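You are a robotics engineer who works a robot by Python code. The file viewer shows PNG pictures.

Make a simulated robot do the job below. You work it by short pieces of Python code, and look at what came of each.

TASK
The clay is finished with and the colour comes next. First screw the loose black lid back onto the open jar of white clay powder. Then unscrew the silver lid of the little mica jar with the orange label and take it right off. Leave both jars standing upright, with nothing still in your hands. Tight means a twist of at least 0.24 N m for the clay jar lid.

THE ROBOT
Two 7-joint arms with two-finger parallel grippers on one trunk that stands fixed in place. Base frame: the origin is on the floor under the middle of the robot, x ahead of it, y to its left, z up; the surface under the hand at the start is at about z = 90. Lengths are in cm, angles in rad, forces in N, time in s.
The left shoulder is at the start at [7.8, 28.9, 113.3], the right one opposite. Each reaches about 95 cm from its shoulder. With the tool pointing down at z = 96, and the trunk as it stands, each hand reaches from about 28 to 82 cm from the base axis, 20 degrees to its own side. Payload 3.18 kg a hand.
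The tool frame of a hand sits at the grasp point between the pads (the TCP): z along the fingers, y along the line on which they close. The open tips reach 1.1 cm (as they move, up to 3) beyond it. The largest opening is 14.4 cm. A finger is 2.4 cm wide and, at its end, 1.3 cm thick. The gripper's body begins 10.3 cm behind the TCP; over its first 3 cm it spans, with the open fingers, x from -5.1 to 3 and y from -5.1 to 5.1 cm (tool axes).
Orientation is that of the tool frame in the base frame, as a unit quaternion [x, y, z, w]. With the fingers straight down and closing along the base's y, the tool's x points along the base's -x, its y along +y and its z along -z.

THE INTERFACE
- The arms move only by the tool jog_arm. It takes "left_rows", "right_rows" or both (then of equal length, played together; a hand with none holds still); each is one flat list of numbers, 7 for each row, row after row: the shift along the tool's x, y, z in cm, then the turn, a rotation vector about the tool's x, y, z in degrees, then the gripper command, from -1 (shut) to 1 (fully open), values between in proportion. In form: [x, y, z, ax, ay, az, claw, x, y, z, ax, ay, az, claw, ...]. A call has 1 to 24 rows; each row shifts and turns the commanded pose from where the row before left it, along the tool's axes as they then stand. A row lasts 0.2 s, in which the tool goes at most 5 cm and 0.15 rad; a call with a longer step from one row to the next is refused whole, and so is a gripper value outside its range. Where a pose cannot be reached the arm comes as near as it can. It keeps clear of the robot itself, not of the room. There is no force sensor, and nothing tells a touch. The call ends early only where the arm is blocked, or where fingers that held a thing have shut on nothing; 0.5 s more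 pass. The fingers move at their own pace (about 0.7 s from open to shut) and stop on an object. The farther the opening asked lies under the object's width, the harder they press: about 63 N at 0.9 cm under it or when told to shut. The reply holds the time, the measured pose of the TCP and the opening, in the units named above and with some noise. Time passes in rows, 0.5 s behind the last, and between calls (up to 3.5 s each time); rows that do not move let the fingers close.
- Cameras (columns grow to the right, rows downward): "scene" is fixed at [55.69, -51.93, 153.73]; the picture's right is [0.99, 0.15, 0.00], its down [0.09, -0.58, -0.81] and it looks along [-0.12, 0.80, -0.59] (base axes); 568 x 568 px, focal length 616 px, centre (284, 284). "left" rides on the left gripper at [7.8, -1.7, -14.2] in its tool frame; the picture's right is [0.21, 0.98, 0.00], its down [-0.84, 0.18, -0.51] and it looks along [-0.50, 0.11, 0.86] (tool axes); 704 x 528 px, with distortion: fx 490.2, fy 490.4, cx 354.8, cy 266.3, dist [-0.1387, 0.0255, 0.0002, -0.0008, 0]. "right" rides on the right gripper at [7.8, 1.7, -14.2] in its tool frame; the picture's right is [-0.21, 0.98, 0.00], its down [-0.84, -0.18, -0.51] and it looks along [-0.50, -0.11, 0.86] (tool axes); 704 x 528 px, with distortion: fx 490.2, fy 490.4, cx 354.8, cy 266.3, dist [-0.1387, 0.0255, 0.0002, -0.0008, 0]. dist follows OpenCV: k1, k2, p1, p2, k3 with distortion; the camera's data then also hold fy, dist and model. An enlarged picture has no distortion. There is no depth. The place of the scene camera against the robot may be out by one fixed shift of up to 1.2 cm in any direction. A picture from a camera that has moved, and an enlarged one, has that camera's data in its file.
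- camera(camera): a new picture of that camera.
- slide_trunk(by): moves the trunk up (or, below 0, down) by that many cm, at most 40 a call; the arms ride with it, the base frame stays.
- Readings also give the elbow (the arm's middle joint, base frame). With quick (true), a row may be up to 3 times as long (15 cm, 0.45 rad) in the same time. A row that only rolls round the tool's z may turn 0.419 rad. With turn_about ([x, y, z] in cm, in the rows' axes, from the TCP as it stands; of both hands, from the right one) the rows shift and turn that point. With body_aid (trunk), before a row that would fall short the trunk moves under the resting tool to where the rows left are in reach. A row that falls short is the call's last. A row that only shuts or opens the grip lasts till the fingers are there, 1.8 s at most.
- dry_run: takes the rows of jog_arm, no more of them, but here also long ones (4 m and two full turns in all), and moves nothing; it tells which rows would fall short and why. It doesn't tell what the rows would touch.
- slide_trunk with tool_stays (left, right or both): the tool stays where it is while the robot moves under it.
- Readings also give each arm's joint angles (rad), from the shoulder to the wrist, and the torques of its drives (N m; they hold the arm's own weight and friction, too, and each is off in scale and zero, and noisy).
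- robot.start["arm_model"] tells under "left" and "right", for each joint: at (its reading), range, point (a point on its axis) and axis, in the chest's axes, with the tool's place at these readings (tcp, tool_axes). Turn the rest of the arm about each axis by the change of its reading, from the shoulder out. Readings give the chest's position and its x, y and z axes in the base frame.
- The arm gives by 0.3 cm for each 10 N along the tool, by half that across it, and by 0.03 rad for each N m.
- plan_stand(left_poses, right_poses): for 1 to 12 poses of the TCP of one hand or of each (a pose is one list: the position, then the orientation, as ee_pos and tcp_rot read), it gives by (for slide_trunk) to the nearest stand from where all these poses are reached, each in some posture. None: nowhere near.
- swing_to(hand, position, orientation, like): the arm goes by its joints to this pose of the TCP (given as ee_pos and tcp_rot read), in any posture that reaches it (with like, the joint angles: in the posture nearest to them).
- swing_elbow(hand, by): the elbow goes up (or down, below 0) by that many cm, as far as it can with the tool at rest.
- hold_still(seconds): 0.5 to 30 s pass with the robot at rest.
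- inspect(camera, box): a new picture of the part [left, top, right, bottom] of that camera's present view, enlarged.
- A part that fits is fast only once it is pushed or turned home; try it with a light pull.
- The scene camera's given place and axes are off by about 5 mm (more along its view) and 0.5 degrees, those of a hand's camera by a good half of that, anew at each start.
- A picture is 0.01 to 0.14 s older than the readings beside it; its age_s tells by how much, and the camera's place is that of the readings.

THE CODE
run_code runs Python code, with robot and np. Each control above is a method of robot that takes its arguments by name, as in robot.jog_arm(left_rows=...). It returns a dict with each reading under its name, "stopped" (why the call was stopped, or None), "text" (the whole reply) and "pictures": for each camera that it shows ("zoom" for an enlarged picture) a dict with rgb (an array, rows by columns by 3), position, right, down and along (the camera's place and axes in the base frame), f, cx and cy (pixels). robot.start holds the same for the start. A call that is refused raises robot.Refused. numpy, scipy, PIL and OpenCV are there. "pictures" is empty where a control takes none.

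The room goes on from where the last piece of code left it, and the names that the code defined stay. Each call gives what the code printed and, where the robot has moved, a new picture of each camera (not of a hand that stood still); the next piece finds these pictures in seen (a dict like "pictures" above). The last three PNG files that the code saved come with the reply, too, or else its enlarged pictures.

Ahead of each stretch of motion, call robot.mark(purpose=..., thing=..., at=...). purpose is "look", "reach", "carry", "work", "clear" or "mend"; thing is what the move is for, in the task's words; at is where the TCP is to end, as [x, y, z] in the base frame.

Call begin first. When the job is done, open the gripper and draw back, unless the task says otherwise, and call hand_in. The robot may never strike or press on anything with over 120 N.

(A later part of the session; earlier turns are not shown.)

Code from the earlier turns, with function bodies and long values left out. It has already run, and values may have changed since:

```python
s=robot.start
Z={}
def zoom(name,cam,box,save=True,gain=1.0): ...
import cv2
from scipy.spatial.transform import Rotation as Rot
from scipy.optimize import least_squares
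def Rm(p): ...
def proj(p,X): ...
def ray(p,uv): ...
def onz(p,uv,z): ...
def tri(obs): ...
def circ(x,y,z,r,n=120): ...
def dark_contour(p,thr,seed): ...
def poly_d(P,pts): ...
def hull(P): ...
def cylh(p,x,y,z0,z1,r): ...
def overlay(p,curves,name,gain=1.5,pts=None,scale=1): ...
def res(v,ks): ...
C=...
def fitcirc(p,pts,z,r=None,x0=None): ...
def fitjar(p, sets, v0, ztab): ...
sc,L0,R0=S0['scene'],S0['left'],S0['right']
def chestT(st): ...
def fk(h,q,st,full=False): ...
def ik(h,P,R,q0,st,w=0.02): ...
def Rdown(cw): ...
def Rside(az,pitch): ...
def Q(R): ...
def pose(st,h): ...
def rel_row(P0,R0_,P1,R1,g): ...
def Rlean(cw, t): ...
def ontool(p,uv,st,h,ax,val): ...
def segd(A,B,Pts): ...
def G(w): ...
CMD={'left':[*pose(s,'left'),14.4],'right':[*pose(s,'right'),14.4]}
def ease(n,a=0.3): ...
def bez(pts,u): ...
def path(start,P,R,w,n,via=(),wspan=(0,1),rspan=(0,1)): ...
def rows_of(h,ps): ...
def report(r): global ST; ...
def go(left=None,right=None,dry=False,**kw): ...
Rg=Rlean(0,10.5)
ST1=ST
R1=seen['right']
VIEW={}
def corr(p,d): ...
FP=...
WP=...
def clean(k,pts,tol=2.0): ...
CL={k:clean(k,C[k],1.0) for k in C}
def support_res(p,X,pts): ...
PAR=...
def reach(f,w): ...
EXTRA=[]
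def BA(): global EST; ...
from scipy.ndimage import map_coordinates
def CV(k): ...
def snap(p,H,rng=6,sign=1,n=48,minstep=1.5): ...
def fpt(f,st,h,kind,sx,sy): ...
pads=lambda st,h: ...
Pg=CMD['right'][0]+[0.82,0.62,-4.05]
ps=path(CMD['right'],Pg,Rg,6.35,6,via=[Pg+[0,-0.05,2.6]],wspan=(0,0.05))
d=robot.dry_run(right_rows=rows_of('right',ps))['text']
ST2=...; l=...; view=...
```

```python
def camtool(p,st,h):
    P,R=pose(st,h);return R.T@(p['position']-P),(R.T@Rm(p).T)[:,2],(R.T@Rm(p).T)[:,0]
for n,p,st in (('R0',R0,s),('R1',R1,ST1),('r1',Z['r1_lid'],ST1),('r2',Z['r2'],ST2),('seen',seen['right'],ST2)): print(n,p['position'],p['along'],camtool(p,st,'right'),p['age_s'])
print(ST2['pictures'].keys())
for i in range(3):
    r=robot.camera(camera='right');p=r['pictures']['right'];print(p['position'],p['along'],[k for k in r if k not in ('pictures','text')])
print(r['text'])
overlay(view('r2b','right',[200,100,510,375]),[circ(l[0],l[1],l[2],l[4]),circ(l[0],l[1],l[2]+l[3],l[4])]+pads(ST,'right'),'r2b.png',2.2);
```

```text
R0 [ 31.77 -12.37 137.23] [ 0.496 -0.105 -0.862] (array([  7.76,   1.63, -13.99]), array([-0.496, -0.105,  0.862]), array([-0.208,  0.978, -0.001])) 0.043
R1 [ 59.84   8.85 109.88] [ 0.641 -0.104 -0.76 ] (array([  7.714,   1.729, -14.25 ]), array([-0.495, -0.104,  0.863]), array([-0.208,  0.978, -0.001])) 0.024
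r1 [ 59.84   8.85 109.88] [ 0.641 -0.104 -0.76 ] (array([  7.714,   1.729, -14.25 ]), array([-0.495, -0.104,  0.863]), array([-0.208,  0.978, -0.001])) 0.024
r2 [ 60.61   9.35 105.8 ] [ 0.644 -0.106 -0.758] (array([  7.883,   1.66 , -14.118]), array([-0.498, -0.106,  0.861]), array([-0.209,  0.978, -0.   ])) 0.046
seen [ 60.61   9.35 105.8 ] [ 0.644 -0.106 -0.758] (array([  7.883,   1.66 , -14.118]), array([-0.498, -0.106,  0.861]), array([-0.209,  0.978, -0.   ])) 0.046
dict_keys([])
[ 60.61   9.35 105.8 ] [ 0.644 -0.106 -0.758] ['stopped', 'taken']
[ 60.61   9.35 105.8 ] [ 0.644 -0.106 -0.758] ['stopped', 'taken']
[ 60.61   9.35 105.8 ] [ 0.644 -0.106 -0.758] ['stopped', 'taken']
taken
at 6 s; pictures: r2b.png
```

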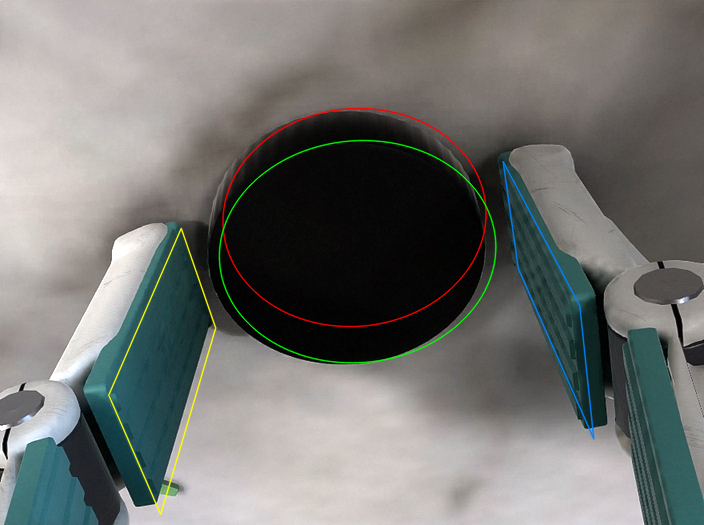

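```python
def ortho(M): u,_,v=np.linalg.svd(M);return u@v
MOUNT={'right':(np.array([7.8,1.7,-14.2]),ortho(np.array([[-.2083,.978,0],[-.8425,-.1795,-.507],[-.496,-.105,.862]]))),'left':(np.array([7.8,-1.7,-14.2]),ortho(np.array([[.2083,.978,0],[-.8425,.1795,-.507],[-.496,.105,.862]])))}
HP={}  # (time,hand)->key ; HP0[key]=(P,R) prior
HP0={}
def regpose(st,h,campic=None,same=None):
    if same: HP[(st['time'],h)]=same;return same
    key=f"{h[0]}@{st['time']}";P,R=pose(st,h);sg=0.08
    if campic is not None:
        R2=Rm(campic).T@MOUNT[h][1];R=ortho(R+R2);P=(P+campic['position']-R@MOUNT[h][0])/2;sg=0.06
    HP[(st['time'],h)]=key;HP0[key]=(P,R);PAR[key]=(np.zeros(6),[sg]*3+[.1]*3);EST[key]=np.zeros(6);return key
def tpose(E,st,h):
    k=HP[(st['time'],h)];P,R=HP0[k];d=E[k];return P+d[:3],Rot.from_rotvec(np.radians(d[3:])).as_matrix()@R
def mkview(E,k):
    p,cam,st=VIEW[k]
    if cam!='scene':
        P,R=tpose(E,st,cam);p=dict(p);p['position']=P+R@MOUNT[cam][0];p['right'],p['down'],p['along']=MOUNT[cam][1]@R.T
    return corr(p,E[cam])
def CV(k): return mkview(EST,k)
def fpt(E,st,h,kind,sx,sy):
    f=E['fin'];P,R=tpose(E,st,h);w=st[h+'_grip_width'];z=reach(f,w)
    v={'tip':[sx*f[0],sy*(w/2+f[8]),z],'base':[sx*f[0],sy*(w/2+f[9]),z-f[2]],'kn':[sx*f[3],sy*(w/2+f[4]),z-f[5]]}[kind]
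    return P+R@np.array(v)
pads=lambda st,h:[np.array([fpt(EST,st,h,k,sx,sy) for k,sx in (('tip',1),('tip',-1),('base',-1),('base',1))]) for sy in (1,-1)]
class Lazy(dict):
    def __init__(s_,E): s_.E=E
    def __missing__(s_,k): s_[k]=mkview(s_.E,k);return s_[k]
def BA(free=None,show=True):
    keys=list(PAR) if free is None else list(free);idx=np.cumsum([0]+[len(PAR[k][0]) for k in keys]);x0=np.concatenate([PAR[k][0] for k in keys]);sg=np.concatenate([PAR[k][1] for k in keys])
    xs=np.concatenate([EST[k] if k in EST and len(EST[k])==len(PAR[k][0]) else PAR[k][0] for k in keys])
    un=lambda x:{k:x[idx[i]:idx[i+1]] for i,k in enumerate(keys)}
    def f(x,verbose=False):
        E={**EST,**un(x)};V=Lazy(E);out=[(x-x0)/sg]
        for v,h,kind,sx,sy,uv,sig in FP:
            e=(proj(V[v],fpt(E,VIEW[v][2],h,kind,sx,sy))[0]-uv)/sig;out.append(e)
            if verbose and np.abs(e).max()>2.5: print(v,h,kind,sx,sy,e)
        for k,ob in WP.items():
            for v,uv,sig in ob:
                e=(proj(V[v],E[k])[0]-uv)/sig;out.append(e)
                if verbose and np.abs(e).max()>2.5: print(k,v,e)
        l=E['lid'];X=np.vstack([circ(l[0],l[1],l[2],l[4],60),circ(l[0],l[1],l[2]+l[3],l[4],60)])
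        for k in CL:
            e=support_res(V[k],X,CL[k])/3;out.append(e)
            if verbose: print(k,round(3*np.abs(e).mean(),2),end='; ')
        for fn in EXTRA: out.append(fn(E,V,verbose))
        return np.concatenate(out)
    o=least_squares(f,xs,loss='soft_l1',f_scale=2,max_nfev=15);f(o.x,True);print()
    sd=un(np.sqrt(np.diag(np.linalg.inv(o.jac.T@o.jac))));EST.update(un(o.x))
    for k in keys:
        if show: print(k,EST[k],'+-',sd[k][:4])
    print('reach',[round(float(reach(EST['fin'],w)),2) for w in (14.4,6.8,5.4,3.4)])
kl0=regpose(s,'left',L0);regpose(s,'right',R0);regpose(ST1,'right',R1);regpose(ST2,'right',Z['r2']);regpose(ST1,'left',same=kl0);regpose(ST2,'left',same=kl0)
FP+=[('r2','right','tip',1,-1,(177,223),2),('r2','right','tip',-1,-1,(211,324),3),('r2','right','base',-1,-1,(155,504),2),('r2','right','tip',1,1,(499,154),2),('r2','right','base',-1,1,(586,429),2),('r2','right','kn',1,1,(668,286),2),
('l2','right','kn',1,-1,(72,348),1.5),('l2','right','kn',1,1,(463,412),1.5),('l2','right','tip',1,-1,(213,239),2),('l2','right','tip',1,1,(456,281),2),('s2','right','kn',1,-1,(233,290),3),('s2','right','kn',-1,-1,(347,290),3)]
CL['r2']=snap(Z['r2'],cylh(corr(Z['r2'],EST['right']),l[0],l[1],l[2],l[2]+l[3],l[4])+[-10,2],minstep=3)
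EXTRA=[lambda E,V,vb:np.array([(reach(E['fin'],14.4)-1.03)/0.07])]
import time;t0=time.time();BA();print(time.time()-t0)
l=EST['lid'];print(pads(ST,'right'))
for k in ('r2','l2','s2'): overlay(CV(k),[circ(l[0],l[1],l[2],l[4]),circ(l[0],l[1],l[2]+l[3],l[4])]+pads(ST,'right'),k+'.png',2.2,CL.get(k))
```

```text
s_lid 0.51; r_lid 0.43; l_lid 0.57; r1_lid 0.72; r2 0.58; 
scene [ 0.257  0.685  0.695  0.03  -0.388  0.019] +- [0.16  0.157 0.157 0.113]
left [-0.058  0.292 -0.087 -0.144 -0.052  0.268] +- [0.046 0.052 0.072 0.121]
right [ 0.029 -0.218  0.256 -0.011  0.052 -0.532] +- [0.031 0.05  0.074 0.115]
fin [1.191 2.87  5.665 1.321 1.461 6.081 6.451 2.672 0.058 0.255] +- [0.01  0.081 0.037 0.022]
lid [71.366  7.694 89.947  1.195  2.716] +- [0.06  0.053 0.097 0.032]
pip [78.361  1.614 90.006] +- [0.114 0.074 0.137]
pip2 [70.141 -8.343 90.117] +- [0.083 0.084 0.125]
hand1 [67.797 13.841 96.09 ] +- [0.091 0.076 0.13 ]
spout [ 56.089  39.658 101.39 ] +- [0.109 0.167 0.169]
l@0.0 [ 0.024 -0.012 -0.05  -0.01  -0.012  0.008] +- [0.054 0.055 0.059 0.093]
r@0.0 [0.004 0.018 0.036 0.043 0.006 0.012] +- [0.053 0.055 0.058 0.088]
r@3.7 [ 0.01  -0.083  0.036  0.013  0.021 -0.013] +- [0.044 0.049 0.047 0.089]
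r@5.8 [-0.041  0.072 -0.018  0.01  -0.02   0.013] +- [0.047 0.051 0.048 0.092]
reach [1.01, 2.83, 2.87, 2.8]
2.023634672164917
[array([[70.179, 10.988, 90.251],
       [72.521, 10.978, 90.681],
       [71.497, 11.166, 96.253],
       [69.156, 11.176, 95.822]]), array([[70.155,  4.492, 90.235],
       [72.497,  4.482, 90.666],
       [71.471,  4.276, 96.237],
       [69.13 ,  4.286, 95.806]])]
at 6 s; pictures: r2.png, l2.png, s2.png
```

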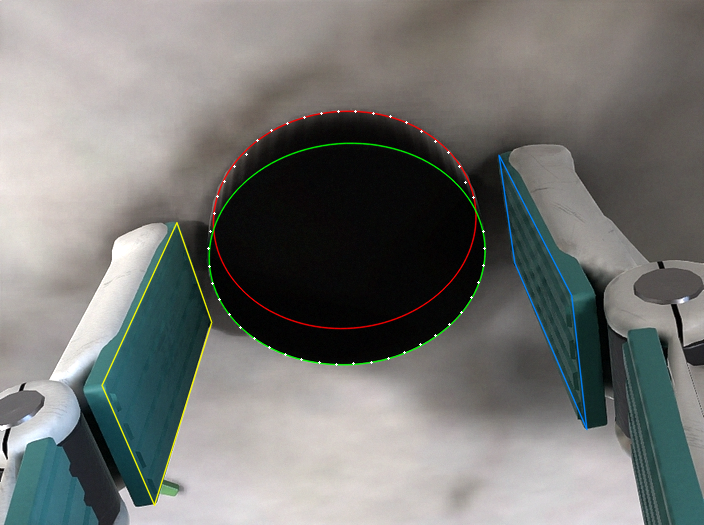

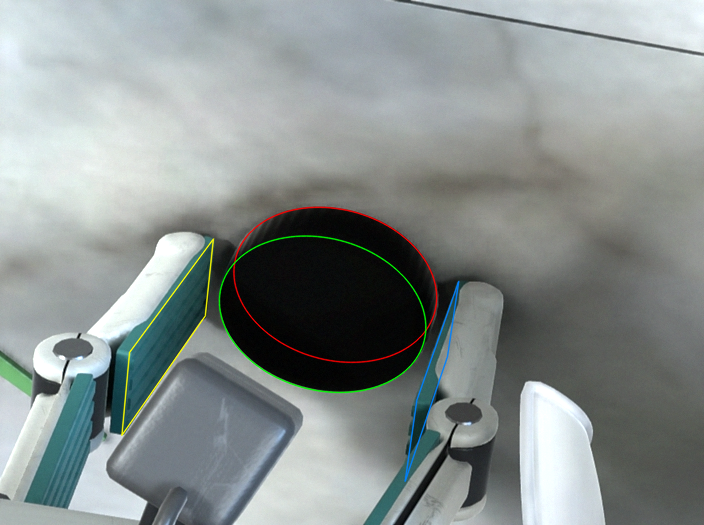

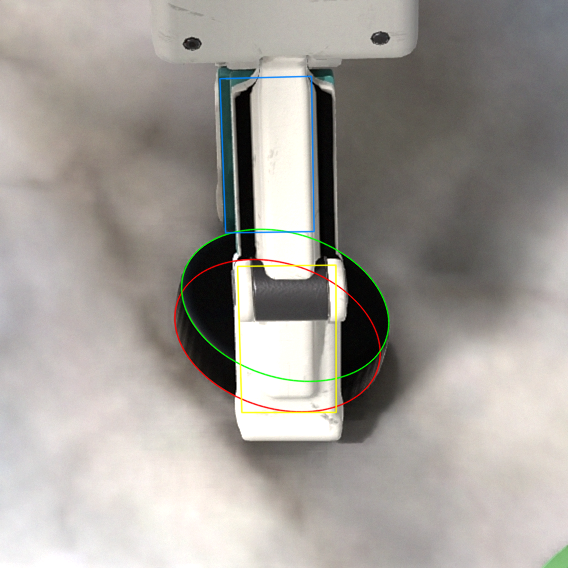

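```python
P,R,w=CMD['right']
r=go(right=[[P,R,4.9]])
def ringres(p,pts,x,y,z,r):
    X=circ(x,y,z,r,72);return support_res(p,X,pts)
# jar params: x,y,ztop,rtop,rbottom
PAR['clay']=(np.array([54,4.6,95.5,2.47,2.6]),[2,2,1,.2,.2]);PAR['mica']=(np.array([47,3,94.6,1.67,1.6]),[2,2,1,.2,.2])
RING=[('clay','top','s_clay',[(283,102),(240,106),(200,124),(172,160),(167,190),(330,109),(370,131),(396,168),(399,195),(290,264),(230,254),(350,251)]),
('clay','bot','s_clay',[(168,400),(200,430),(240,445),(282,450),(330,441),(365,422),(388,392)]),
('clay','top','l_clay',[(166,325),(185,380),(230,428),(290,457),(350,465),(410,452),(455,418)]),
('clay','bot','l_clay',[(400,55),(450,62),(500,86),(545,130),(568,180)]),
('mica','top','s_mica',[(278,158),(235,168),(204,198),(202,222),(230,260),(280,272),(330,257),(356,218),(340,180)]),
('mica','bot','s_mica',[(212,385),(240,409),(280,417),(320,407),(346,384)]),
('mica','top','r_jars',[(263,185),(280,135),(330,108),(375,117),(394,155),(378,205),(325,235),(280,222)]),
('mica','bot','r_jars',[(211,135),(222,98),(255,72),(290,68)]),
('mica','bot','l_jars',[(300,67),(335,77),(358,100),(366,130)]),
('mica','top','l_jars',[(215,122),(250,112),(290,126),(315,165),(313,200),(285,225)])]
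def ringfn(E,V,vb):
    out=[]
    for j,part,v,pts in RING:
        c=E[j];e=ringres(V[v],pts,c[0],c[1],*((c[2],c[3]) if part=='top' else (E['lid'][2]+(0.3 if j.startswith('clay') else 0.15),c[4])));out.append(e/4)
        if vb: print(j,part,v,np.round(e,1))
    return np.concatenate(out)
EXTRA=EXTRA[:1]+[ringfn]
BA()
def jarcurves(j):
    c=EST[j];return [circ(c[0],c[1],c[2],c[3]),circ(c[0],c[1],EST['lid'][2]+0.25,c[4])]
for k in ('l_clay','s_jars','r_jars'): overlay(CV(k),jarcurves('clay')+jarcurves('mica'),k+'.png',1.8)
```

```text
t 6.5 stopped None chest [5.8, 0.06, 113.69]
left [ 36.93  19.83 121.08] err [0. 0. 0.] rot err deg [0. 0. 0.] w 14.43 
   q [2.405, 0.702, -1.393, 1.934, -1.758, 2.463, -2.674] tq [14.42, -2.41, 5.74, -7.17, 0.07, -0.06, -0.04] elbow [30.46, 50.01, 133.33]
right [70.89  7.68 93.31] err [ 0.008 -0.14  -0.141] rot err deg [ 0.135  0.173 -0.218] w 5.52 
   q [1.752, -0.297, -1.47, 0.545, -2.344, 1.857, -2.889] tq [32.03, 1.45, 3.44, 0.56, -0.13, -0.29, -0.06] elbow [41.45, -15.13, 115.27]
s_lid 0.48; r_lid 0.45; l_lid 0.58; r1_lid 0.72; r2 0.58; clay top s_clay [-3.6 -3.6 -3.6 -2.3  1.9 -1.1  0.   0.2  0.3 -1.8  0.4 -2.6]
clay bot s_clay [-3.1 -1.3 -2.3 -2.  -1.9 -0.6  0.3]
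clay top l_clay [ 1.2  3.2  3.1  0.9 -0.6 -0.5  2.7]
clay bot l_clay [ 2.3  3.7  3.4  1.6 -1.4]
mica top s_mica [-0.8 -0.8 -0.2 -1.   0.2  0.  -0.4 -0.4 -0.7]
mica bot s_mica [ 0.4 -0.3 -0.8 -0.8  0.1]
mica top r_jars [-0.2  1.4 -1.3 -0.5  0.7  3.7  2.7  0.3]
mica bot r_jars [-0.9  1.1  0.8  1.2]
mica bot l_jars [ 1.2  0.1 -0.5 -1.8]
mica top l_jars [-1.5  0.5  2.6 -0.1 -1.5 -0.8]

scene [ 0.234  0.677  0.672  0.04  -0.403  0.035] +- [0.15  0.153 0.149 0.109]
left [-0.061  0.285 -0.066 -0.124 -0.056  0.26 ] +- [0.045 0.051 0.071 0.118]
right [ 0.027 -0.225  0.27   0.011  0.044 -0.523] +- [0.03  0.05  0.072 0.113]
fin [1.189 2.869 5.66  1.317 1.46  6.068 6.458 2.671 0.053 0.252] +- [0.01  0.08  0.036 0.022]
lid [71.381  7.698 89.938  1.194  2.716] +- [0.059 0.052 0.095 0.032]
pip [78.38   1.618 89.995] +- [0.113 0.073 0.135]
pip2 [70.161 -8.343 90.104] +- [0.082 0.084 0.124]
hand1 [67.807 13.844 96.084] +- [0.091 0.075 0.129]
spout [ 56.094  39.646 101.395] +- [0.108 0.167 0.168]
l@0.0 [ 0.028 -0.014 -0.059 -0.002 -0.017  0.006] +- [0.052 0.054 0.06  0.092]
r@0.0 [-0.009  0.014  0.04   0.031 -0.002  0.021] +- [0.052 0.054 0.058 0.086]
r@3.7 [ 0.014 -0.078  0.037  0.016  0.021 -0.013] +- [0.044 0.048 0.046 0.089]
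r@5.8 [-0.036  0.077 -0.017  0.013 -0.017  0.012] +- [0.046 0.05  0.048 0.092]
clay [54.387  4.582 95.69   2.447  2.704] +- [0.051 0.053 0.096 0.026]
mica [47.014  3.089 94.692  1.658  1.6  ] +- [0.051 0.057 0.104 0.022]
reach [1.02, 2.83, 2.87, 2.8]
at 7 s; pictures: scene, right, l_clay.png, s_jars.png, r_jars.png
```

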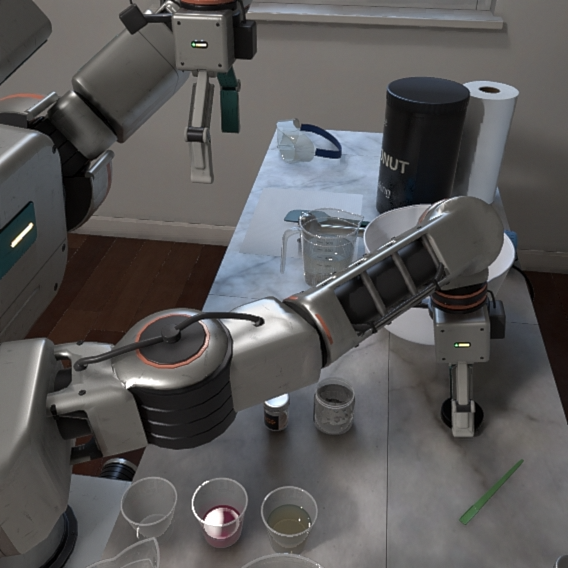

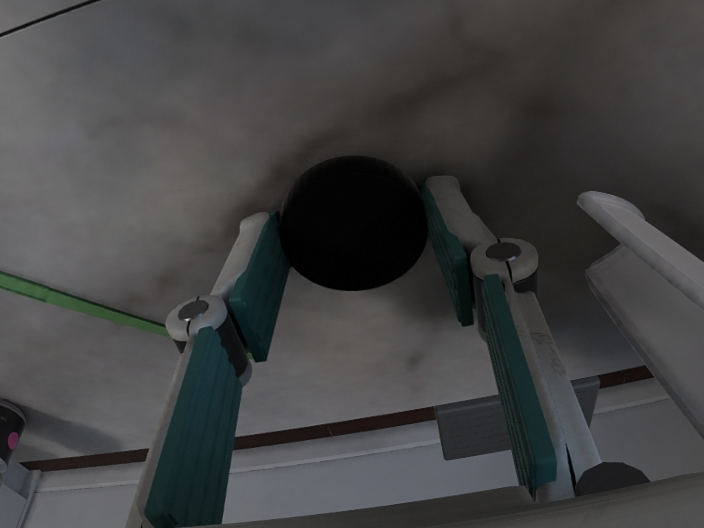

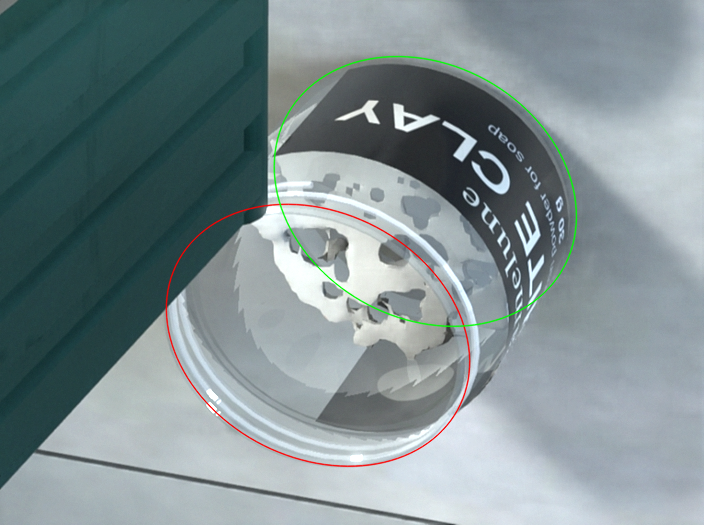

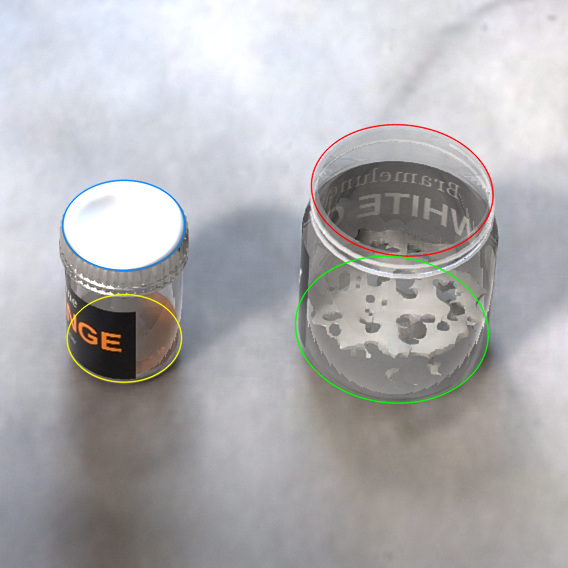

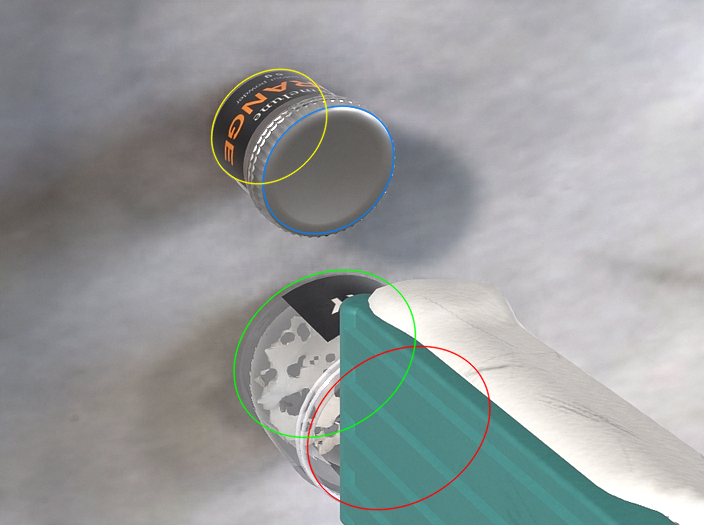

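```python
Pt,Rt=tpose(EST,ST2,'right');l=EST['lid']
lid_t=Rt.T@(np.array([l[0],l[1],l[2]])-Pt);lid_t[1]=0;print('lid bottom centre in tool',lid_t)
c=EST['clay']
Rh=Rlean(-20,10.4);Ph=np.array([c[0],c[1],c[2]+3.2])-Rh@lid_t
P0=CMD['right'][0]
ps=path(CMD['right'],Ph,Rh,4.9,13,via=[P0+[-0.5,-1.2,7],Ph+[8,-0.5,1]],rspan=(0.25,1))
d=robot.dry_run(right_rows=rows_of('right',ps))['text'];print(d)
if 'every row' in d:
    robot.mark(purpose='carry',thing='black lid',at=[float(x) for x in Ph])
    r=go(right=ps);ST3=ST;print([x for x in r['text'].split('\n') if 'allow' in x])
```

```text
lid bottom centre in tool [0.057 0.    3.369]
every row is in reach
t 8.6 stopped stopped in row 9 (right hand): the held thing left the tool; the commanded pose is now the measured one chest [5.81, 0.06, 113.69]
left [ 36.94  19.83 121.07] err [ 0.01  0.   -0.01] rot err deg [-0.     0.115 -0.   ] w 14.43 
   q [2.405, 0.702, -1.393, 1.934, -1.758, 2.463, -2.674] tq [14.83, -2.96, 5.55, -7.22, 0.05, 0.01, -0.01] elbow [29.89, 49.79, 133.16]
right [ 61.17   4.54 102.02] err [ 7.302  0.147 -0.194] rot err deg [ 0.351 -0.38  -9.141] w 4.94 
   q [1.89, 0.028, -1.454, 1.262, -2.264, 2.023, -2.768] tq [30.58, 2.3, 6.51, -1.26, -0.07, -0.21, -0.09] elbow [43.63, -26.73, 120.44]
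time: 8.6
left_ee_pos: [36.94, 19.83, 121.07]
left_tcp_rot: [-0.001, 1.0, 0.0, -0.001]
left_grip_width: 14.43
left_joint angles: [2.405, 0.702, -1.393, 1.934, -1.758, 2.463, -2.674]
left_joint torques: [14.83, -2.96, 5.55, -7.22, 0.05, 0.01, -0.01]
left_elbow: [29.89, 49.79, 133.16]
right_ee_pos: [61.17, 4.54, 102.02]
right_tcp_rot: [-0.094, 0.991, 0.011, 0.094]
right_grip_width: 4.94
right_joint angles: [1.89, 0.028, -1.454, 1.262, -2.264, 2.023, -2.768]
right_joint torques: [30.58, 2.3, 6.51, -1.26, -0.07, -0.21, -0.09]
right_elbow: [43.63, -26.73, 120.44]
right joints allow a turn about the tool's z of: [5.934, -0.349]
trunk travel left (down, up): [-21.6, 15.4]
chest position: [5.81, 0.06, 113.69]
chest axes: [[0.9912, 0.0, -0.132], [0.0, 1.0, 0.0], [0.132, 0.0, 0.9912]]
stopped in row 9 (right hand): the held thing left the tool; the commanded pose is now the measured one
["right joints allow a turn about the tool's z of: [5.934, -0.349]"]
at 9 s; pictures: scene, right
```

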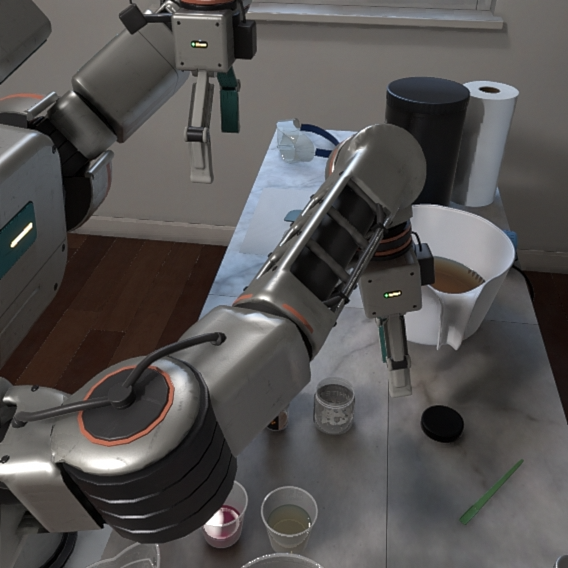

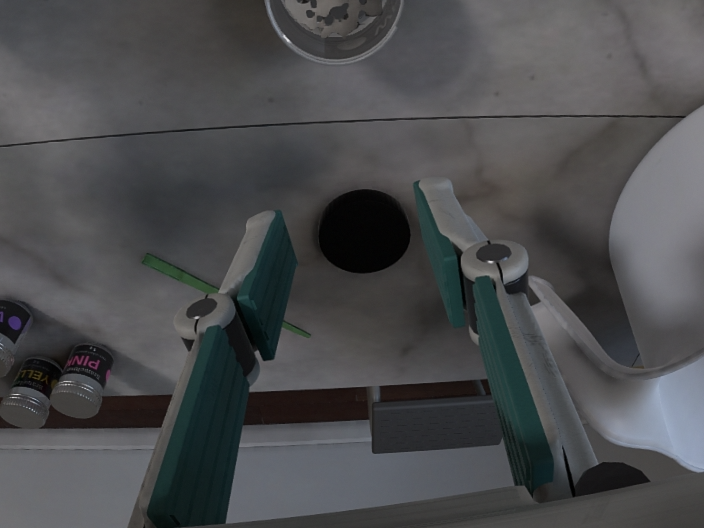

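```python
CMD['right']=[*pose(ST,'right'),4.9]
regpose(ST3,'right',seen['right']);regpose(ST3,'left',same=kl0)
VIEW['R3']=(seen['right'],'right',ST3)
view('r3','right',[230,140,490,335],2.6,True);view('l3','left',[110,275,260,385],2.6,True);view('s3','scene',[392,373,492,473],2.6,True)
print(tri([(CV('R3'),(364,231)),(CV('sc'),(442.5,424))]))
```

```text
(array([68.693,  5.62 , 90.442]), [0.07, 0.07])
at 9 s; pictures: r3.png, l3.png, s3.png
```

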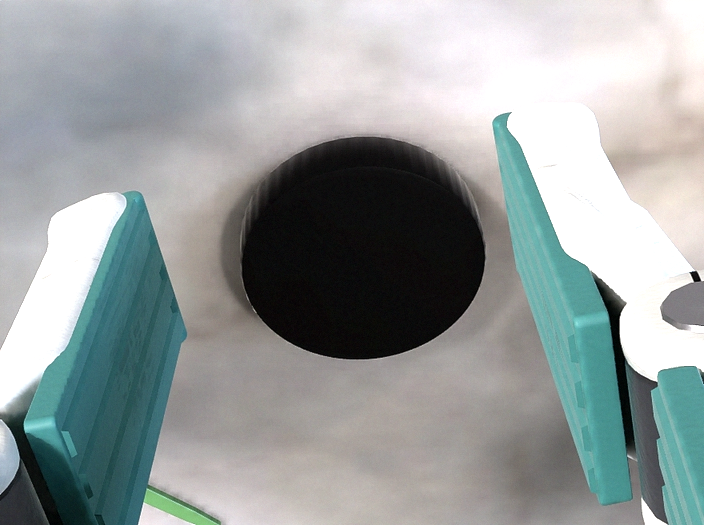

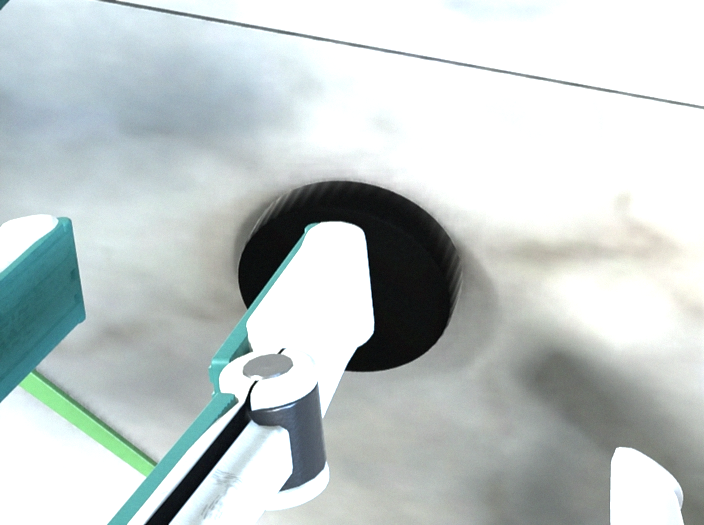

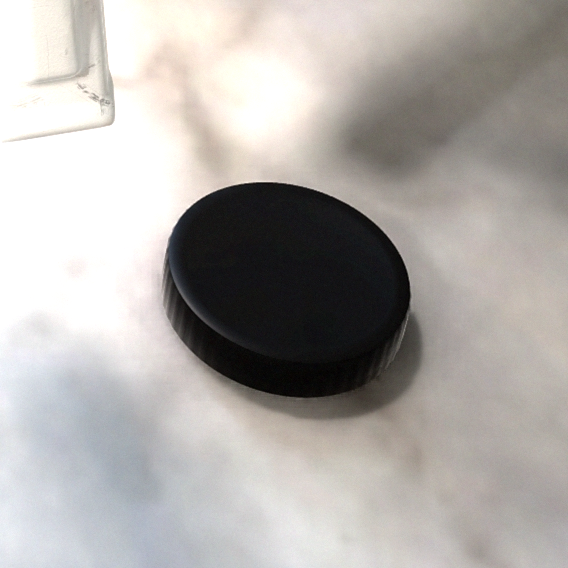

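```python
l=EST['lid'];ZT=l[2]
L2={k:snap(Z[k],cylh(CV(k),68.69,5.62,l[2],l[2]+l[3],l[4]),rng=9,minstep=4) for k in ('r3','s3')}
for k in L2:
    o=least_squares(lambda v:support_res(CV(k),np.vstack([circ(v[0],v[1],l[2],l[4]),circ(v[0],v[1],l[2]+l[3],l[4])]),L2[k]),[68.7,5.6],loss='soft_l1');print(k,o.x,np.abs(o.fun).mean())
for cw,t in [(0,0),(-10,0),(10,0),(-5,1),(-5,2),(-5,3),(-5,4)]:
    R=Rlean(cw,t);P=np.array([68.7,5.62,ZT+0.2])-2.87*R[:,2]
    ps=path(CMD['right'],P,R,7,8,via=[P+[-0.5,0,5]])
    q,e=ik('right',P,R,ST['right_joint angles'],ST)
    print(cw,t,q,round(e,2),robot.dry_run(right_rows=rows_of('right',ps))['text'])
```

```text
r3 [68.687  5.578] 0.5322854265429904
s3 [68.677  5.682] 0.3946156467950895
0 0 [ 1.894 -0.328 -2.058  0.443 -1.572  1.819 -3.002] 0.36 right hand would fall short: row 6, 7, 8 (row 6: the arm would meet the robot's body; short by 0.9 cm and 0.017 rad; the last pose is in reach with the trunk moved by -5.0 cm; with body_aid the robot looks for a place from which the rows are in reach)
-10 0 [ 1.937 -0.232 -2.019  0.669 -1.571  1.707 -3.002] 1.6 right hand would fall short: row 5, 6, 7, 8 (row 5: the arm would meet the robot's body; short by 0.7 cm and 0.017 rad; the last pose is in reach with the trunk moved by -5.0 cm; with body_aid the robot looks for a place from which the rows are in reach)
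10 0 [ 1.768 -0.363 -1.504  0.314 -2.263  2.014 -2.958] 0.0 right hand would fall short: row 7, 8 (row 7: the arm would meet the robot's body; short by 1.3 cm and 0.035 rad; the last pose is in reach with the trunk moved by -5.0 cm; with body_aid the robot looks for a place from which the rows are in reach)
-5 1 [ 1.918 -0.282 -2.039  0.557 -1.571  1.756 -3.002] 0.52 right hand would fall short: row 6, 7, 8 (row 6: the arm would meet the robot's body; short by 1.3 cm and 0.017 rad; the last pose is in reach with the trunk moved by -15.0 cm; with body_aid the robot looks for a place from which the rows are in reach)
-5 2 [ 1.918 -0.286 -2.042  0.552 -1.572  1.75  -3.002] 0.14 right hand would fall short: row 6, 7, 8 (row 6: the arm would meet the robot's body; short by 0.5 cm and 0.0 rad; another posture of the arm reaches the last pose; with body_aid the robot looks for a place from which the rows are in reach)
-5 3 [ 1.816 -0.24  -1.679  0.592 -2.033  1.879 -3.002] 0.0 right hand would fall short: row 7, 8 (row 7: the arm would meet the robot's body; short by 0.7 cm and 0.017 rad; the last pose is in reach with the trunk moved by -15.0 cm; with body_aid the robot looks for a place from which the rows are in reach)
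-5 4 [ 1.761 -0.214 -1.514  0.649 -2.253  1.943 -2.998] 0.0 every row is in reach
at 9 s; pictures: scene
```

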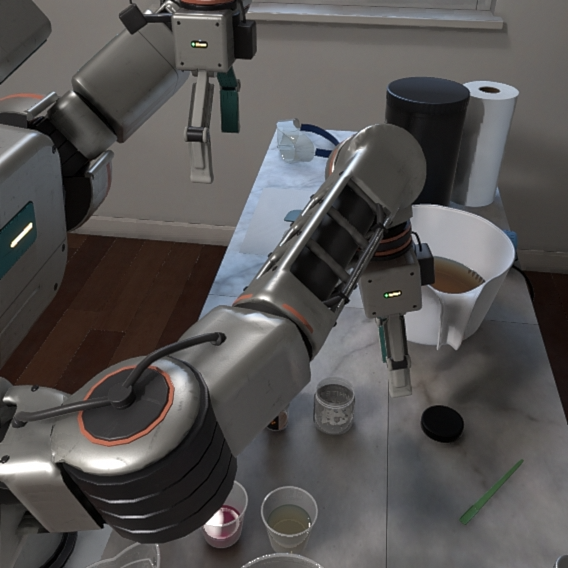

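```python
CMD['right']=[*tpose(EST,ST3,'right'),4.9]
LID2=np.array([68.68,5.63,ZT])
Rg=Rlean(-3,4);Pg=LID2+[0,0,0.25]-2.87*Rg[:,2]
ps=path(CMD['right'],Pg,Rg,6.8,9,via=[Pg+[-0.6,0,6.5],Pg+[0,0,4]],wspan=(0,0.15),rspan=(0,0.85))
d=robot.dry_run(right_rows=rows_of('right',ps))['text'];print(d)
if 'every row' in d:
    robot.mark(purpose='mend',thing='black lid',at=[float(x) for x in Pg])
    r=go(right=ps);ST4=ST
    regpose(ST4,'right',robot.camera(camera='right')['pictures']['right']);regpose(ST4,'left',same=kl0)
    print(pads(ST,'right'))
    for k,cam,box in (('r4','right',[200,100,510,375]),('l4','left',[110,275,260,385]),('s4','scene',[392,373,492,473])):
        overlay(view(k,cam,box),[circ(*LID2,l[4]),circ(*(LID2+[0,0,l[3]]),l[4])]+pads(ST,'right'),k+'.png',2.2)
```

```text
every row is in reach
t 10.9 stopped None chest [5.8, 0.07, 113.69]
left [ 36.92  19.83 121.09] err [-0.01  0.    0.01] rot err deg [0. 0. 0.] w 14.43 
   q [2.405, 0.702, -1.393, 1.934, -1.758, 2.463, -2.674] tq [13.92, -2.35, 5.82, -7.14, 0.09, -0.03, 0.0] elbow [30.14, 49.87, 132.83]
right [68.46  5.59 92.95] err [-0.02  -0.03  -0.101] rot err deg [0.118 0.105 0.101] w 6.81 
   q [1.777, -0.222, -1.55, 0.635, -2.203, 1.927, -2.962] tq [31.28, 1.58, 3.92, -0.49, -0.01, -0.24, 0.01] elbow [42.6, -17.71, 115.73]
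[array([[67.29 ,  9.021, 90.053],
       [69.66 ,  9.147, 90.217],
       [69.26 ,  9.315, 95.864],
       [66.89 ,  9.19 , 95.7  ]]), array([[67.657,  2.115, 90.041],
       [70.027,  2.241, 90.205],
       [69.648,  2.011, 95.851],
       [67.278,  1.885, 95.687]])]
at 11 s; pictures: scene, right, r4.png, l4.png, s4.png
```

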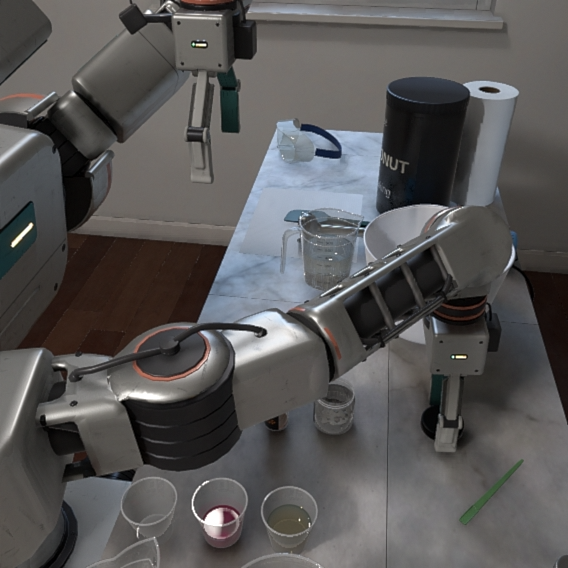

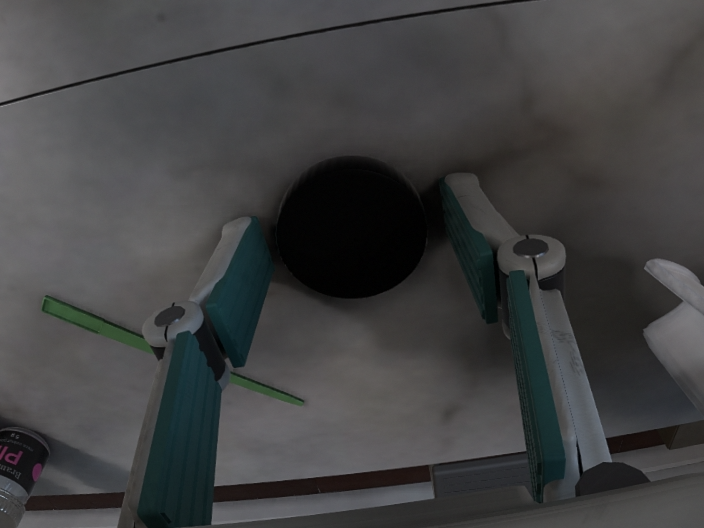

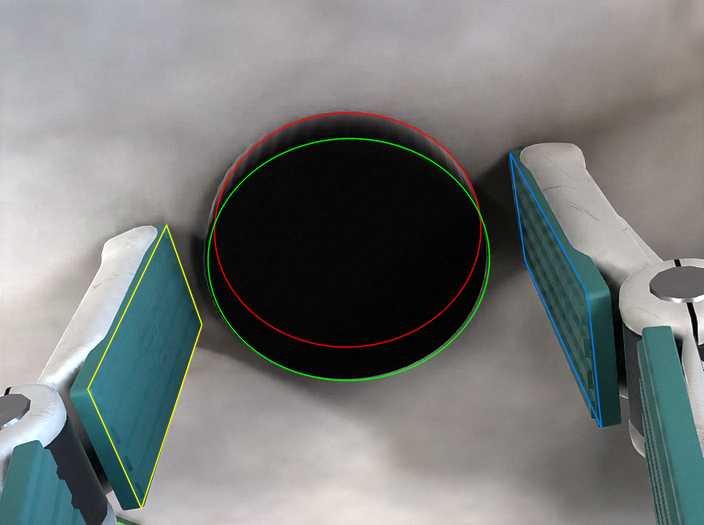

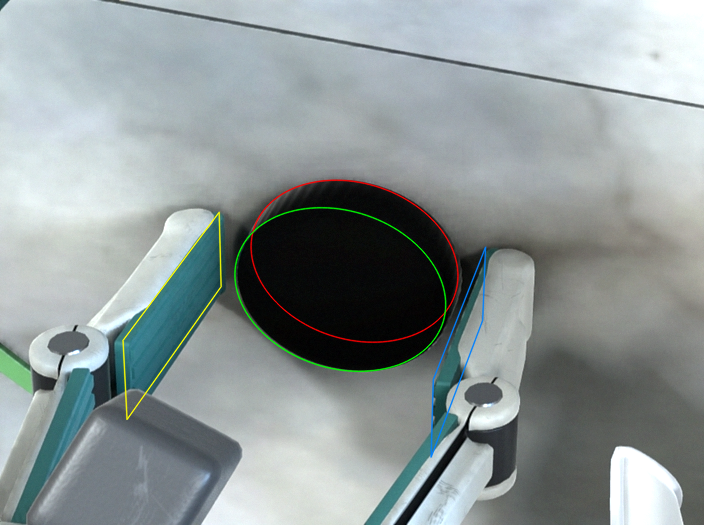

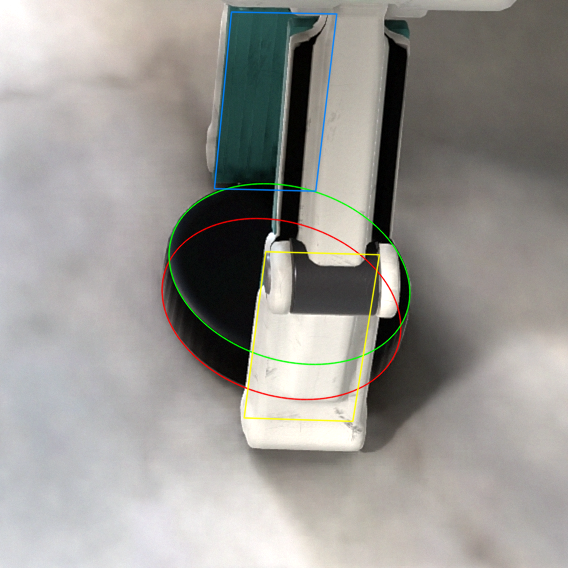

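```python
P,R,w=CMD['right']
r=go(right=[[P,R,4.85]]*3);ST5=ST
regpose(ST5,'right',same=HP[(ST4['time'],'right')]);regpose(ST5,'left',same=kl0)
for k,cam,box in (('r5','right',[200,100,510,375]),('l5','left',[110,275,260,385]),('r5b','right',[380,160,490,330])):
    overlay(view(k,cam,box),[circ(*LID2,l[4]),circ(*(LID2+[0,0,l[3]]),l[4])]+pads(ST,'right') if k!='r5b' else [],k+'.png',2.5)
```

```text
t 12.1 stopped None chest [5.8, 0.06, 113.69]
left [ 36.93  19.83 121.08] err [0. 0. 0.] rot err deg [0. 0. 0.] w 14.43 
   q [2.405, 0.702, -1.393, 1.934, -1.758, 2.463, -2.674] tq [14.35, -2.93, 5.96, -7.41, 0.13, -0.08, 0.01] elbow [30.14, 49.87, 132.83]
right [68.45  5.61 92.94] err [-0.03  -0.01  -0.111] rot err deg [0.004 0.102 0.097] w 5.52 
   q [1.777, -0.223, -1.552, 0.634, -2.204, 1.929, -2.962] tq [32.06, 1.73, 3.86, -0.06, 0.08, -0.19, 0.0] elbow [42.47, -17.71, 115.99]
at 12 s; pictures: scene, right, r5.png, l5.png, r5b.png
```

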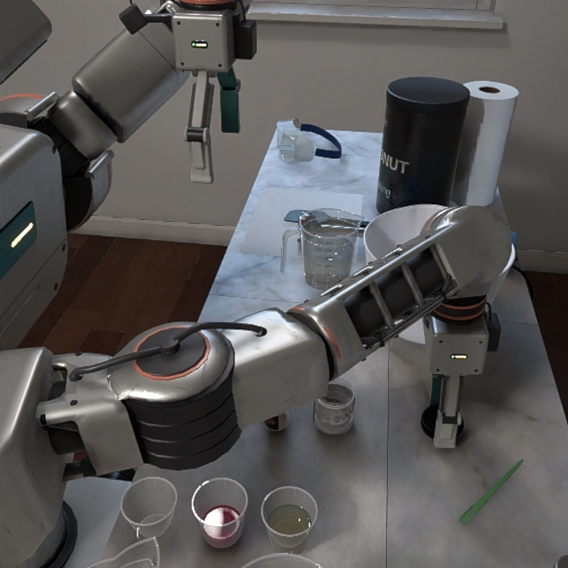

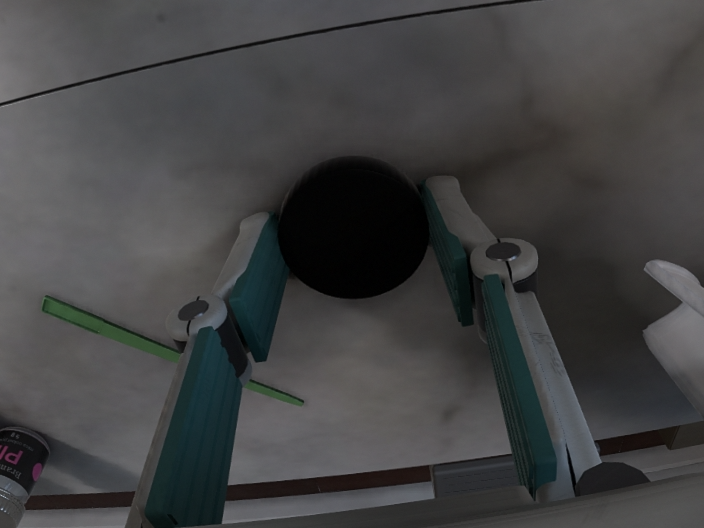

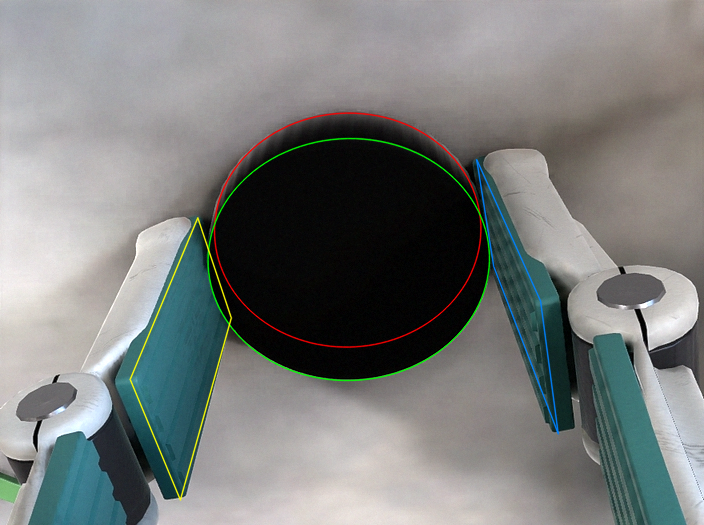

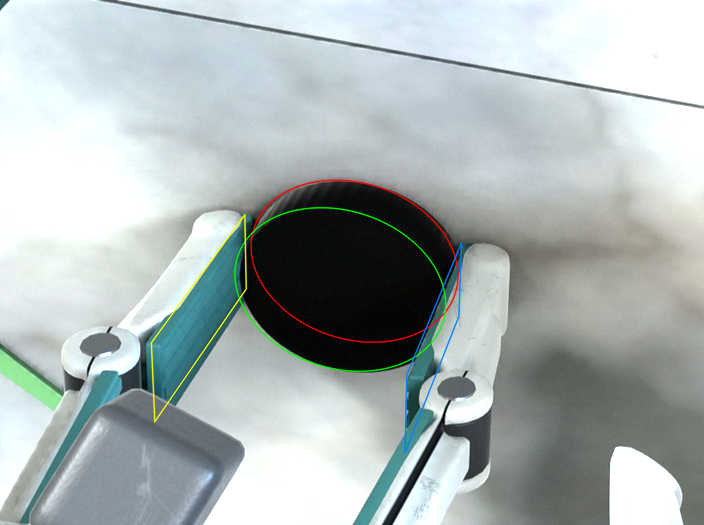

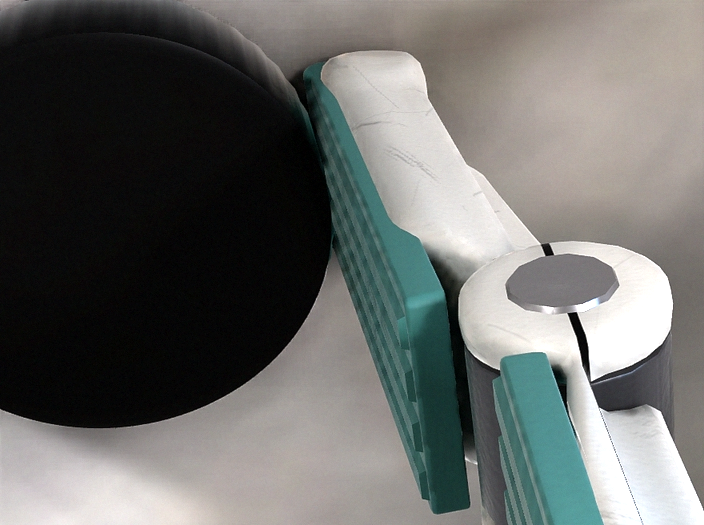

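```python
P,R,w=CMD['right']
P1=P+[-0.4,-0.1,2.5]
robot.mark(purpose='carry',thing='black lid',at=[float(x) for x in P1])
r=go(right=path(CMD['right'],P1,R,w,4));ST6=ST
def reg(hs=('right',),prev=None):
    for h in ('left','right'):
        if h in hs: LAST[h]=regpose(ST,h,robot.camera(camera=h)['pictures'][h])
        else: regpose(ST,h,same=LAST[h])
LAST={'left':kl0}
reg()
Pt,Rt=tpose(EST,ST4,'right');lid_t=Rt.T@(LID2-Pt);lid_t[1]=0;lid_R=Rt.T.copy();print(lid_t)
def lidcurves(st):
    P,R=tpose(EST,st,'right');return [P+(R@(lid_t[:,None]+lid_R@circ(0,0,z,l[4]).T)).T for z in (0,l[3])]
for k,cam,box in (('r6','right',[200,100,510,375]),('l6','left',[100,280,250,390]),('s6','scene',[392,360,492,460])):
    overlay(view(k,cam,box),lidcurves(ST)+pads(ST,'right'),k+'.png',2.5)
```

```text
t 13.3 stopped None chest [5.79, 0.06, 113.69]
left [ 36.92  19.83 121.08] err [-0.01  0.    0.  ] rot err deg [0. 0. 0.] w 14.43 
   q [2.405, 0.702, -1.393, 1.934, -1.758, 2.463, -2.674] tq [14.31, -2.73, 5.64, -7.35, 0.07, -0.05, 0.0] elbow [30.14, 49.87, 132.83]
right [68.02  5.48 95.5 ] err [-0.06  -0.04  -0.051] rot err deg [0.004 0.102 0.097] w 5.52 
   q [1.82, -0.213, -1.555, 0.654, -2.187, 1.965, -2.971] tq [32.35, 1.57, 4.23, -0.7, 0.13, -0.15, -0.11] elbow [42.73, -17.94, 117.59]
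[-0.008  0.     3.02 ]
at 13 s; pictures: scene, right, r6.png, l6.png, s6.png
```

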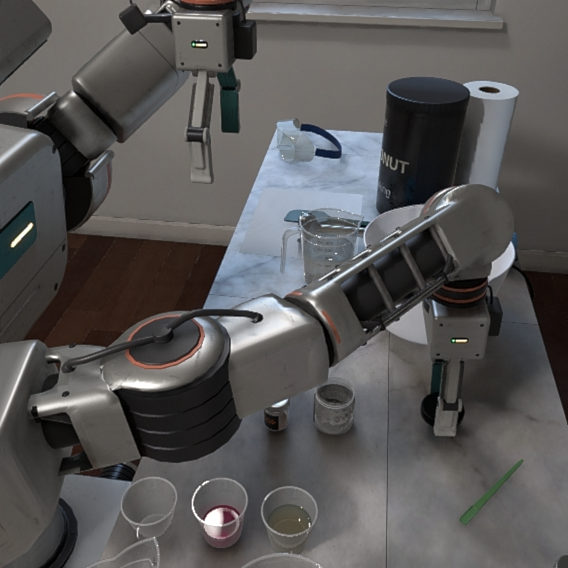

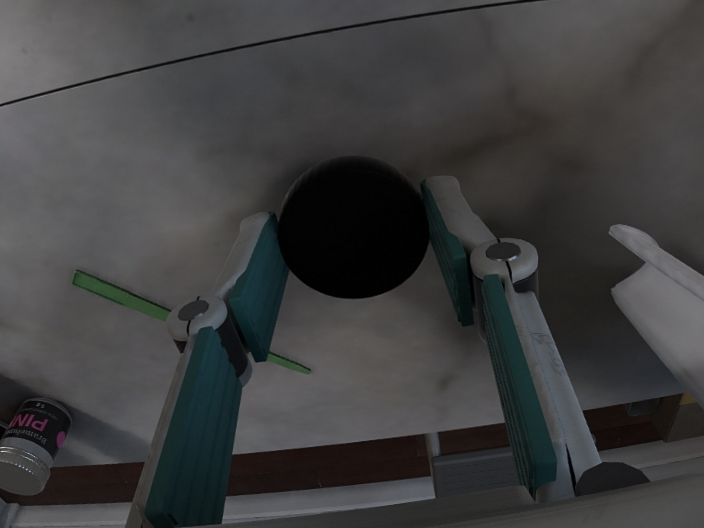

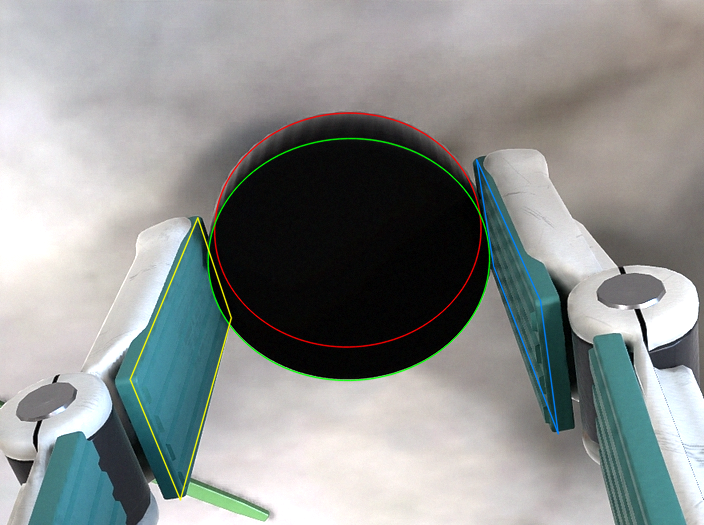

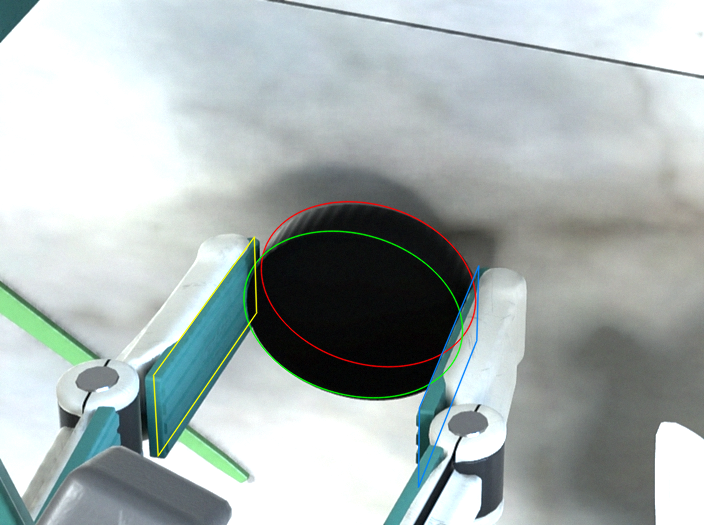

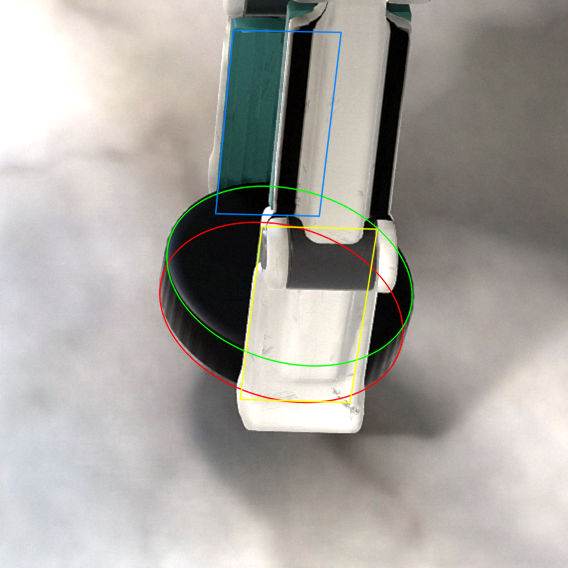

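```python
c=EST['clay']
Rh=Rlean(-22,4);Ph=np.array([c[0],c[1],c[2]+3.2])-Rh@lid_t
P0=CMD['right'][0]
ps=path(CMD['right'],Ph,Rh,4.85,11,via=[P0+[-1.5,-0.3,5],Ph+[6,0,0.5]],rspan=(0.2,1))
d=robot.dry_run(right_rows=rows_of('right',ps))['text'];print(d)
if 'every row' in d:
    robot.mark(purpose='carry',thing='black lid',at=[float(x) for x in Ph])
    r=go(right=ps);ST7=ST;print([x for x in r['text'].split('\n') if 'allow' in x]);reg()
    for k,cam,box in (('r7','right',[200,80,510,335]),('l7','left',[60,130,260,330]),('s7','scene',[250,320,390,460])):
        overlay(view(k,cam,box),lidcurves(ST)+jarcurves('clay')+jarcurves('mica'),k+'.png',2.2)
```

```text
every row is in reach
t 16.0 stopped None chest [5.78, 0.13, 113.66]
left [ 36.92  19.83 121.08] err [-0.01  0.    0.  ] rot err deg [0. 0. 0.] w 14.43 
   q [2.403, 0.702, -1.393, 1.934, -1.758, 2.463, -2.674] tq [14.83, -2.95, 5.95, -7.19, 0.07, -0.07, 0.0] elbow [30.14, 49.87, 132.83]
right [ 54.12   4.67 101.91] err [-0.064  0.17   0.008] rot err deg [ 0.021  0.155 -0.322] w 5.52 
   q [1.895, 0.059, -1.44, 1.417, -2.175, 2.103, -2.864] tq [28.2, 2.01, 6.76, -1.19, 0.1, -0.18, -0.05] elbow [43.11, -28.1, 120.68]
["right joints allow a turn about the tool's z of: [6.109, -0.175]"]
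at 16 s; pictures: scene, right, r7.png, l7.png, s7.png
```

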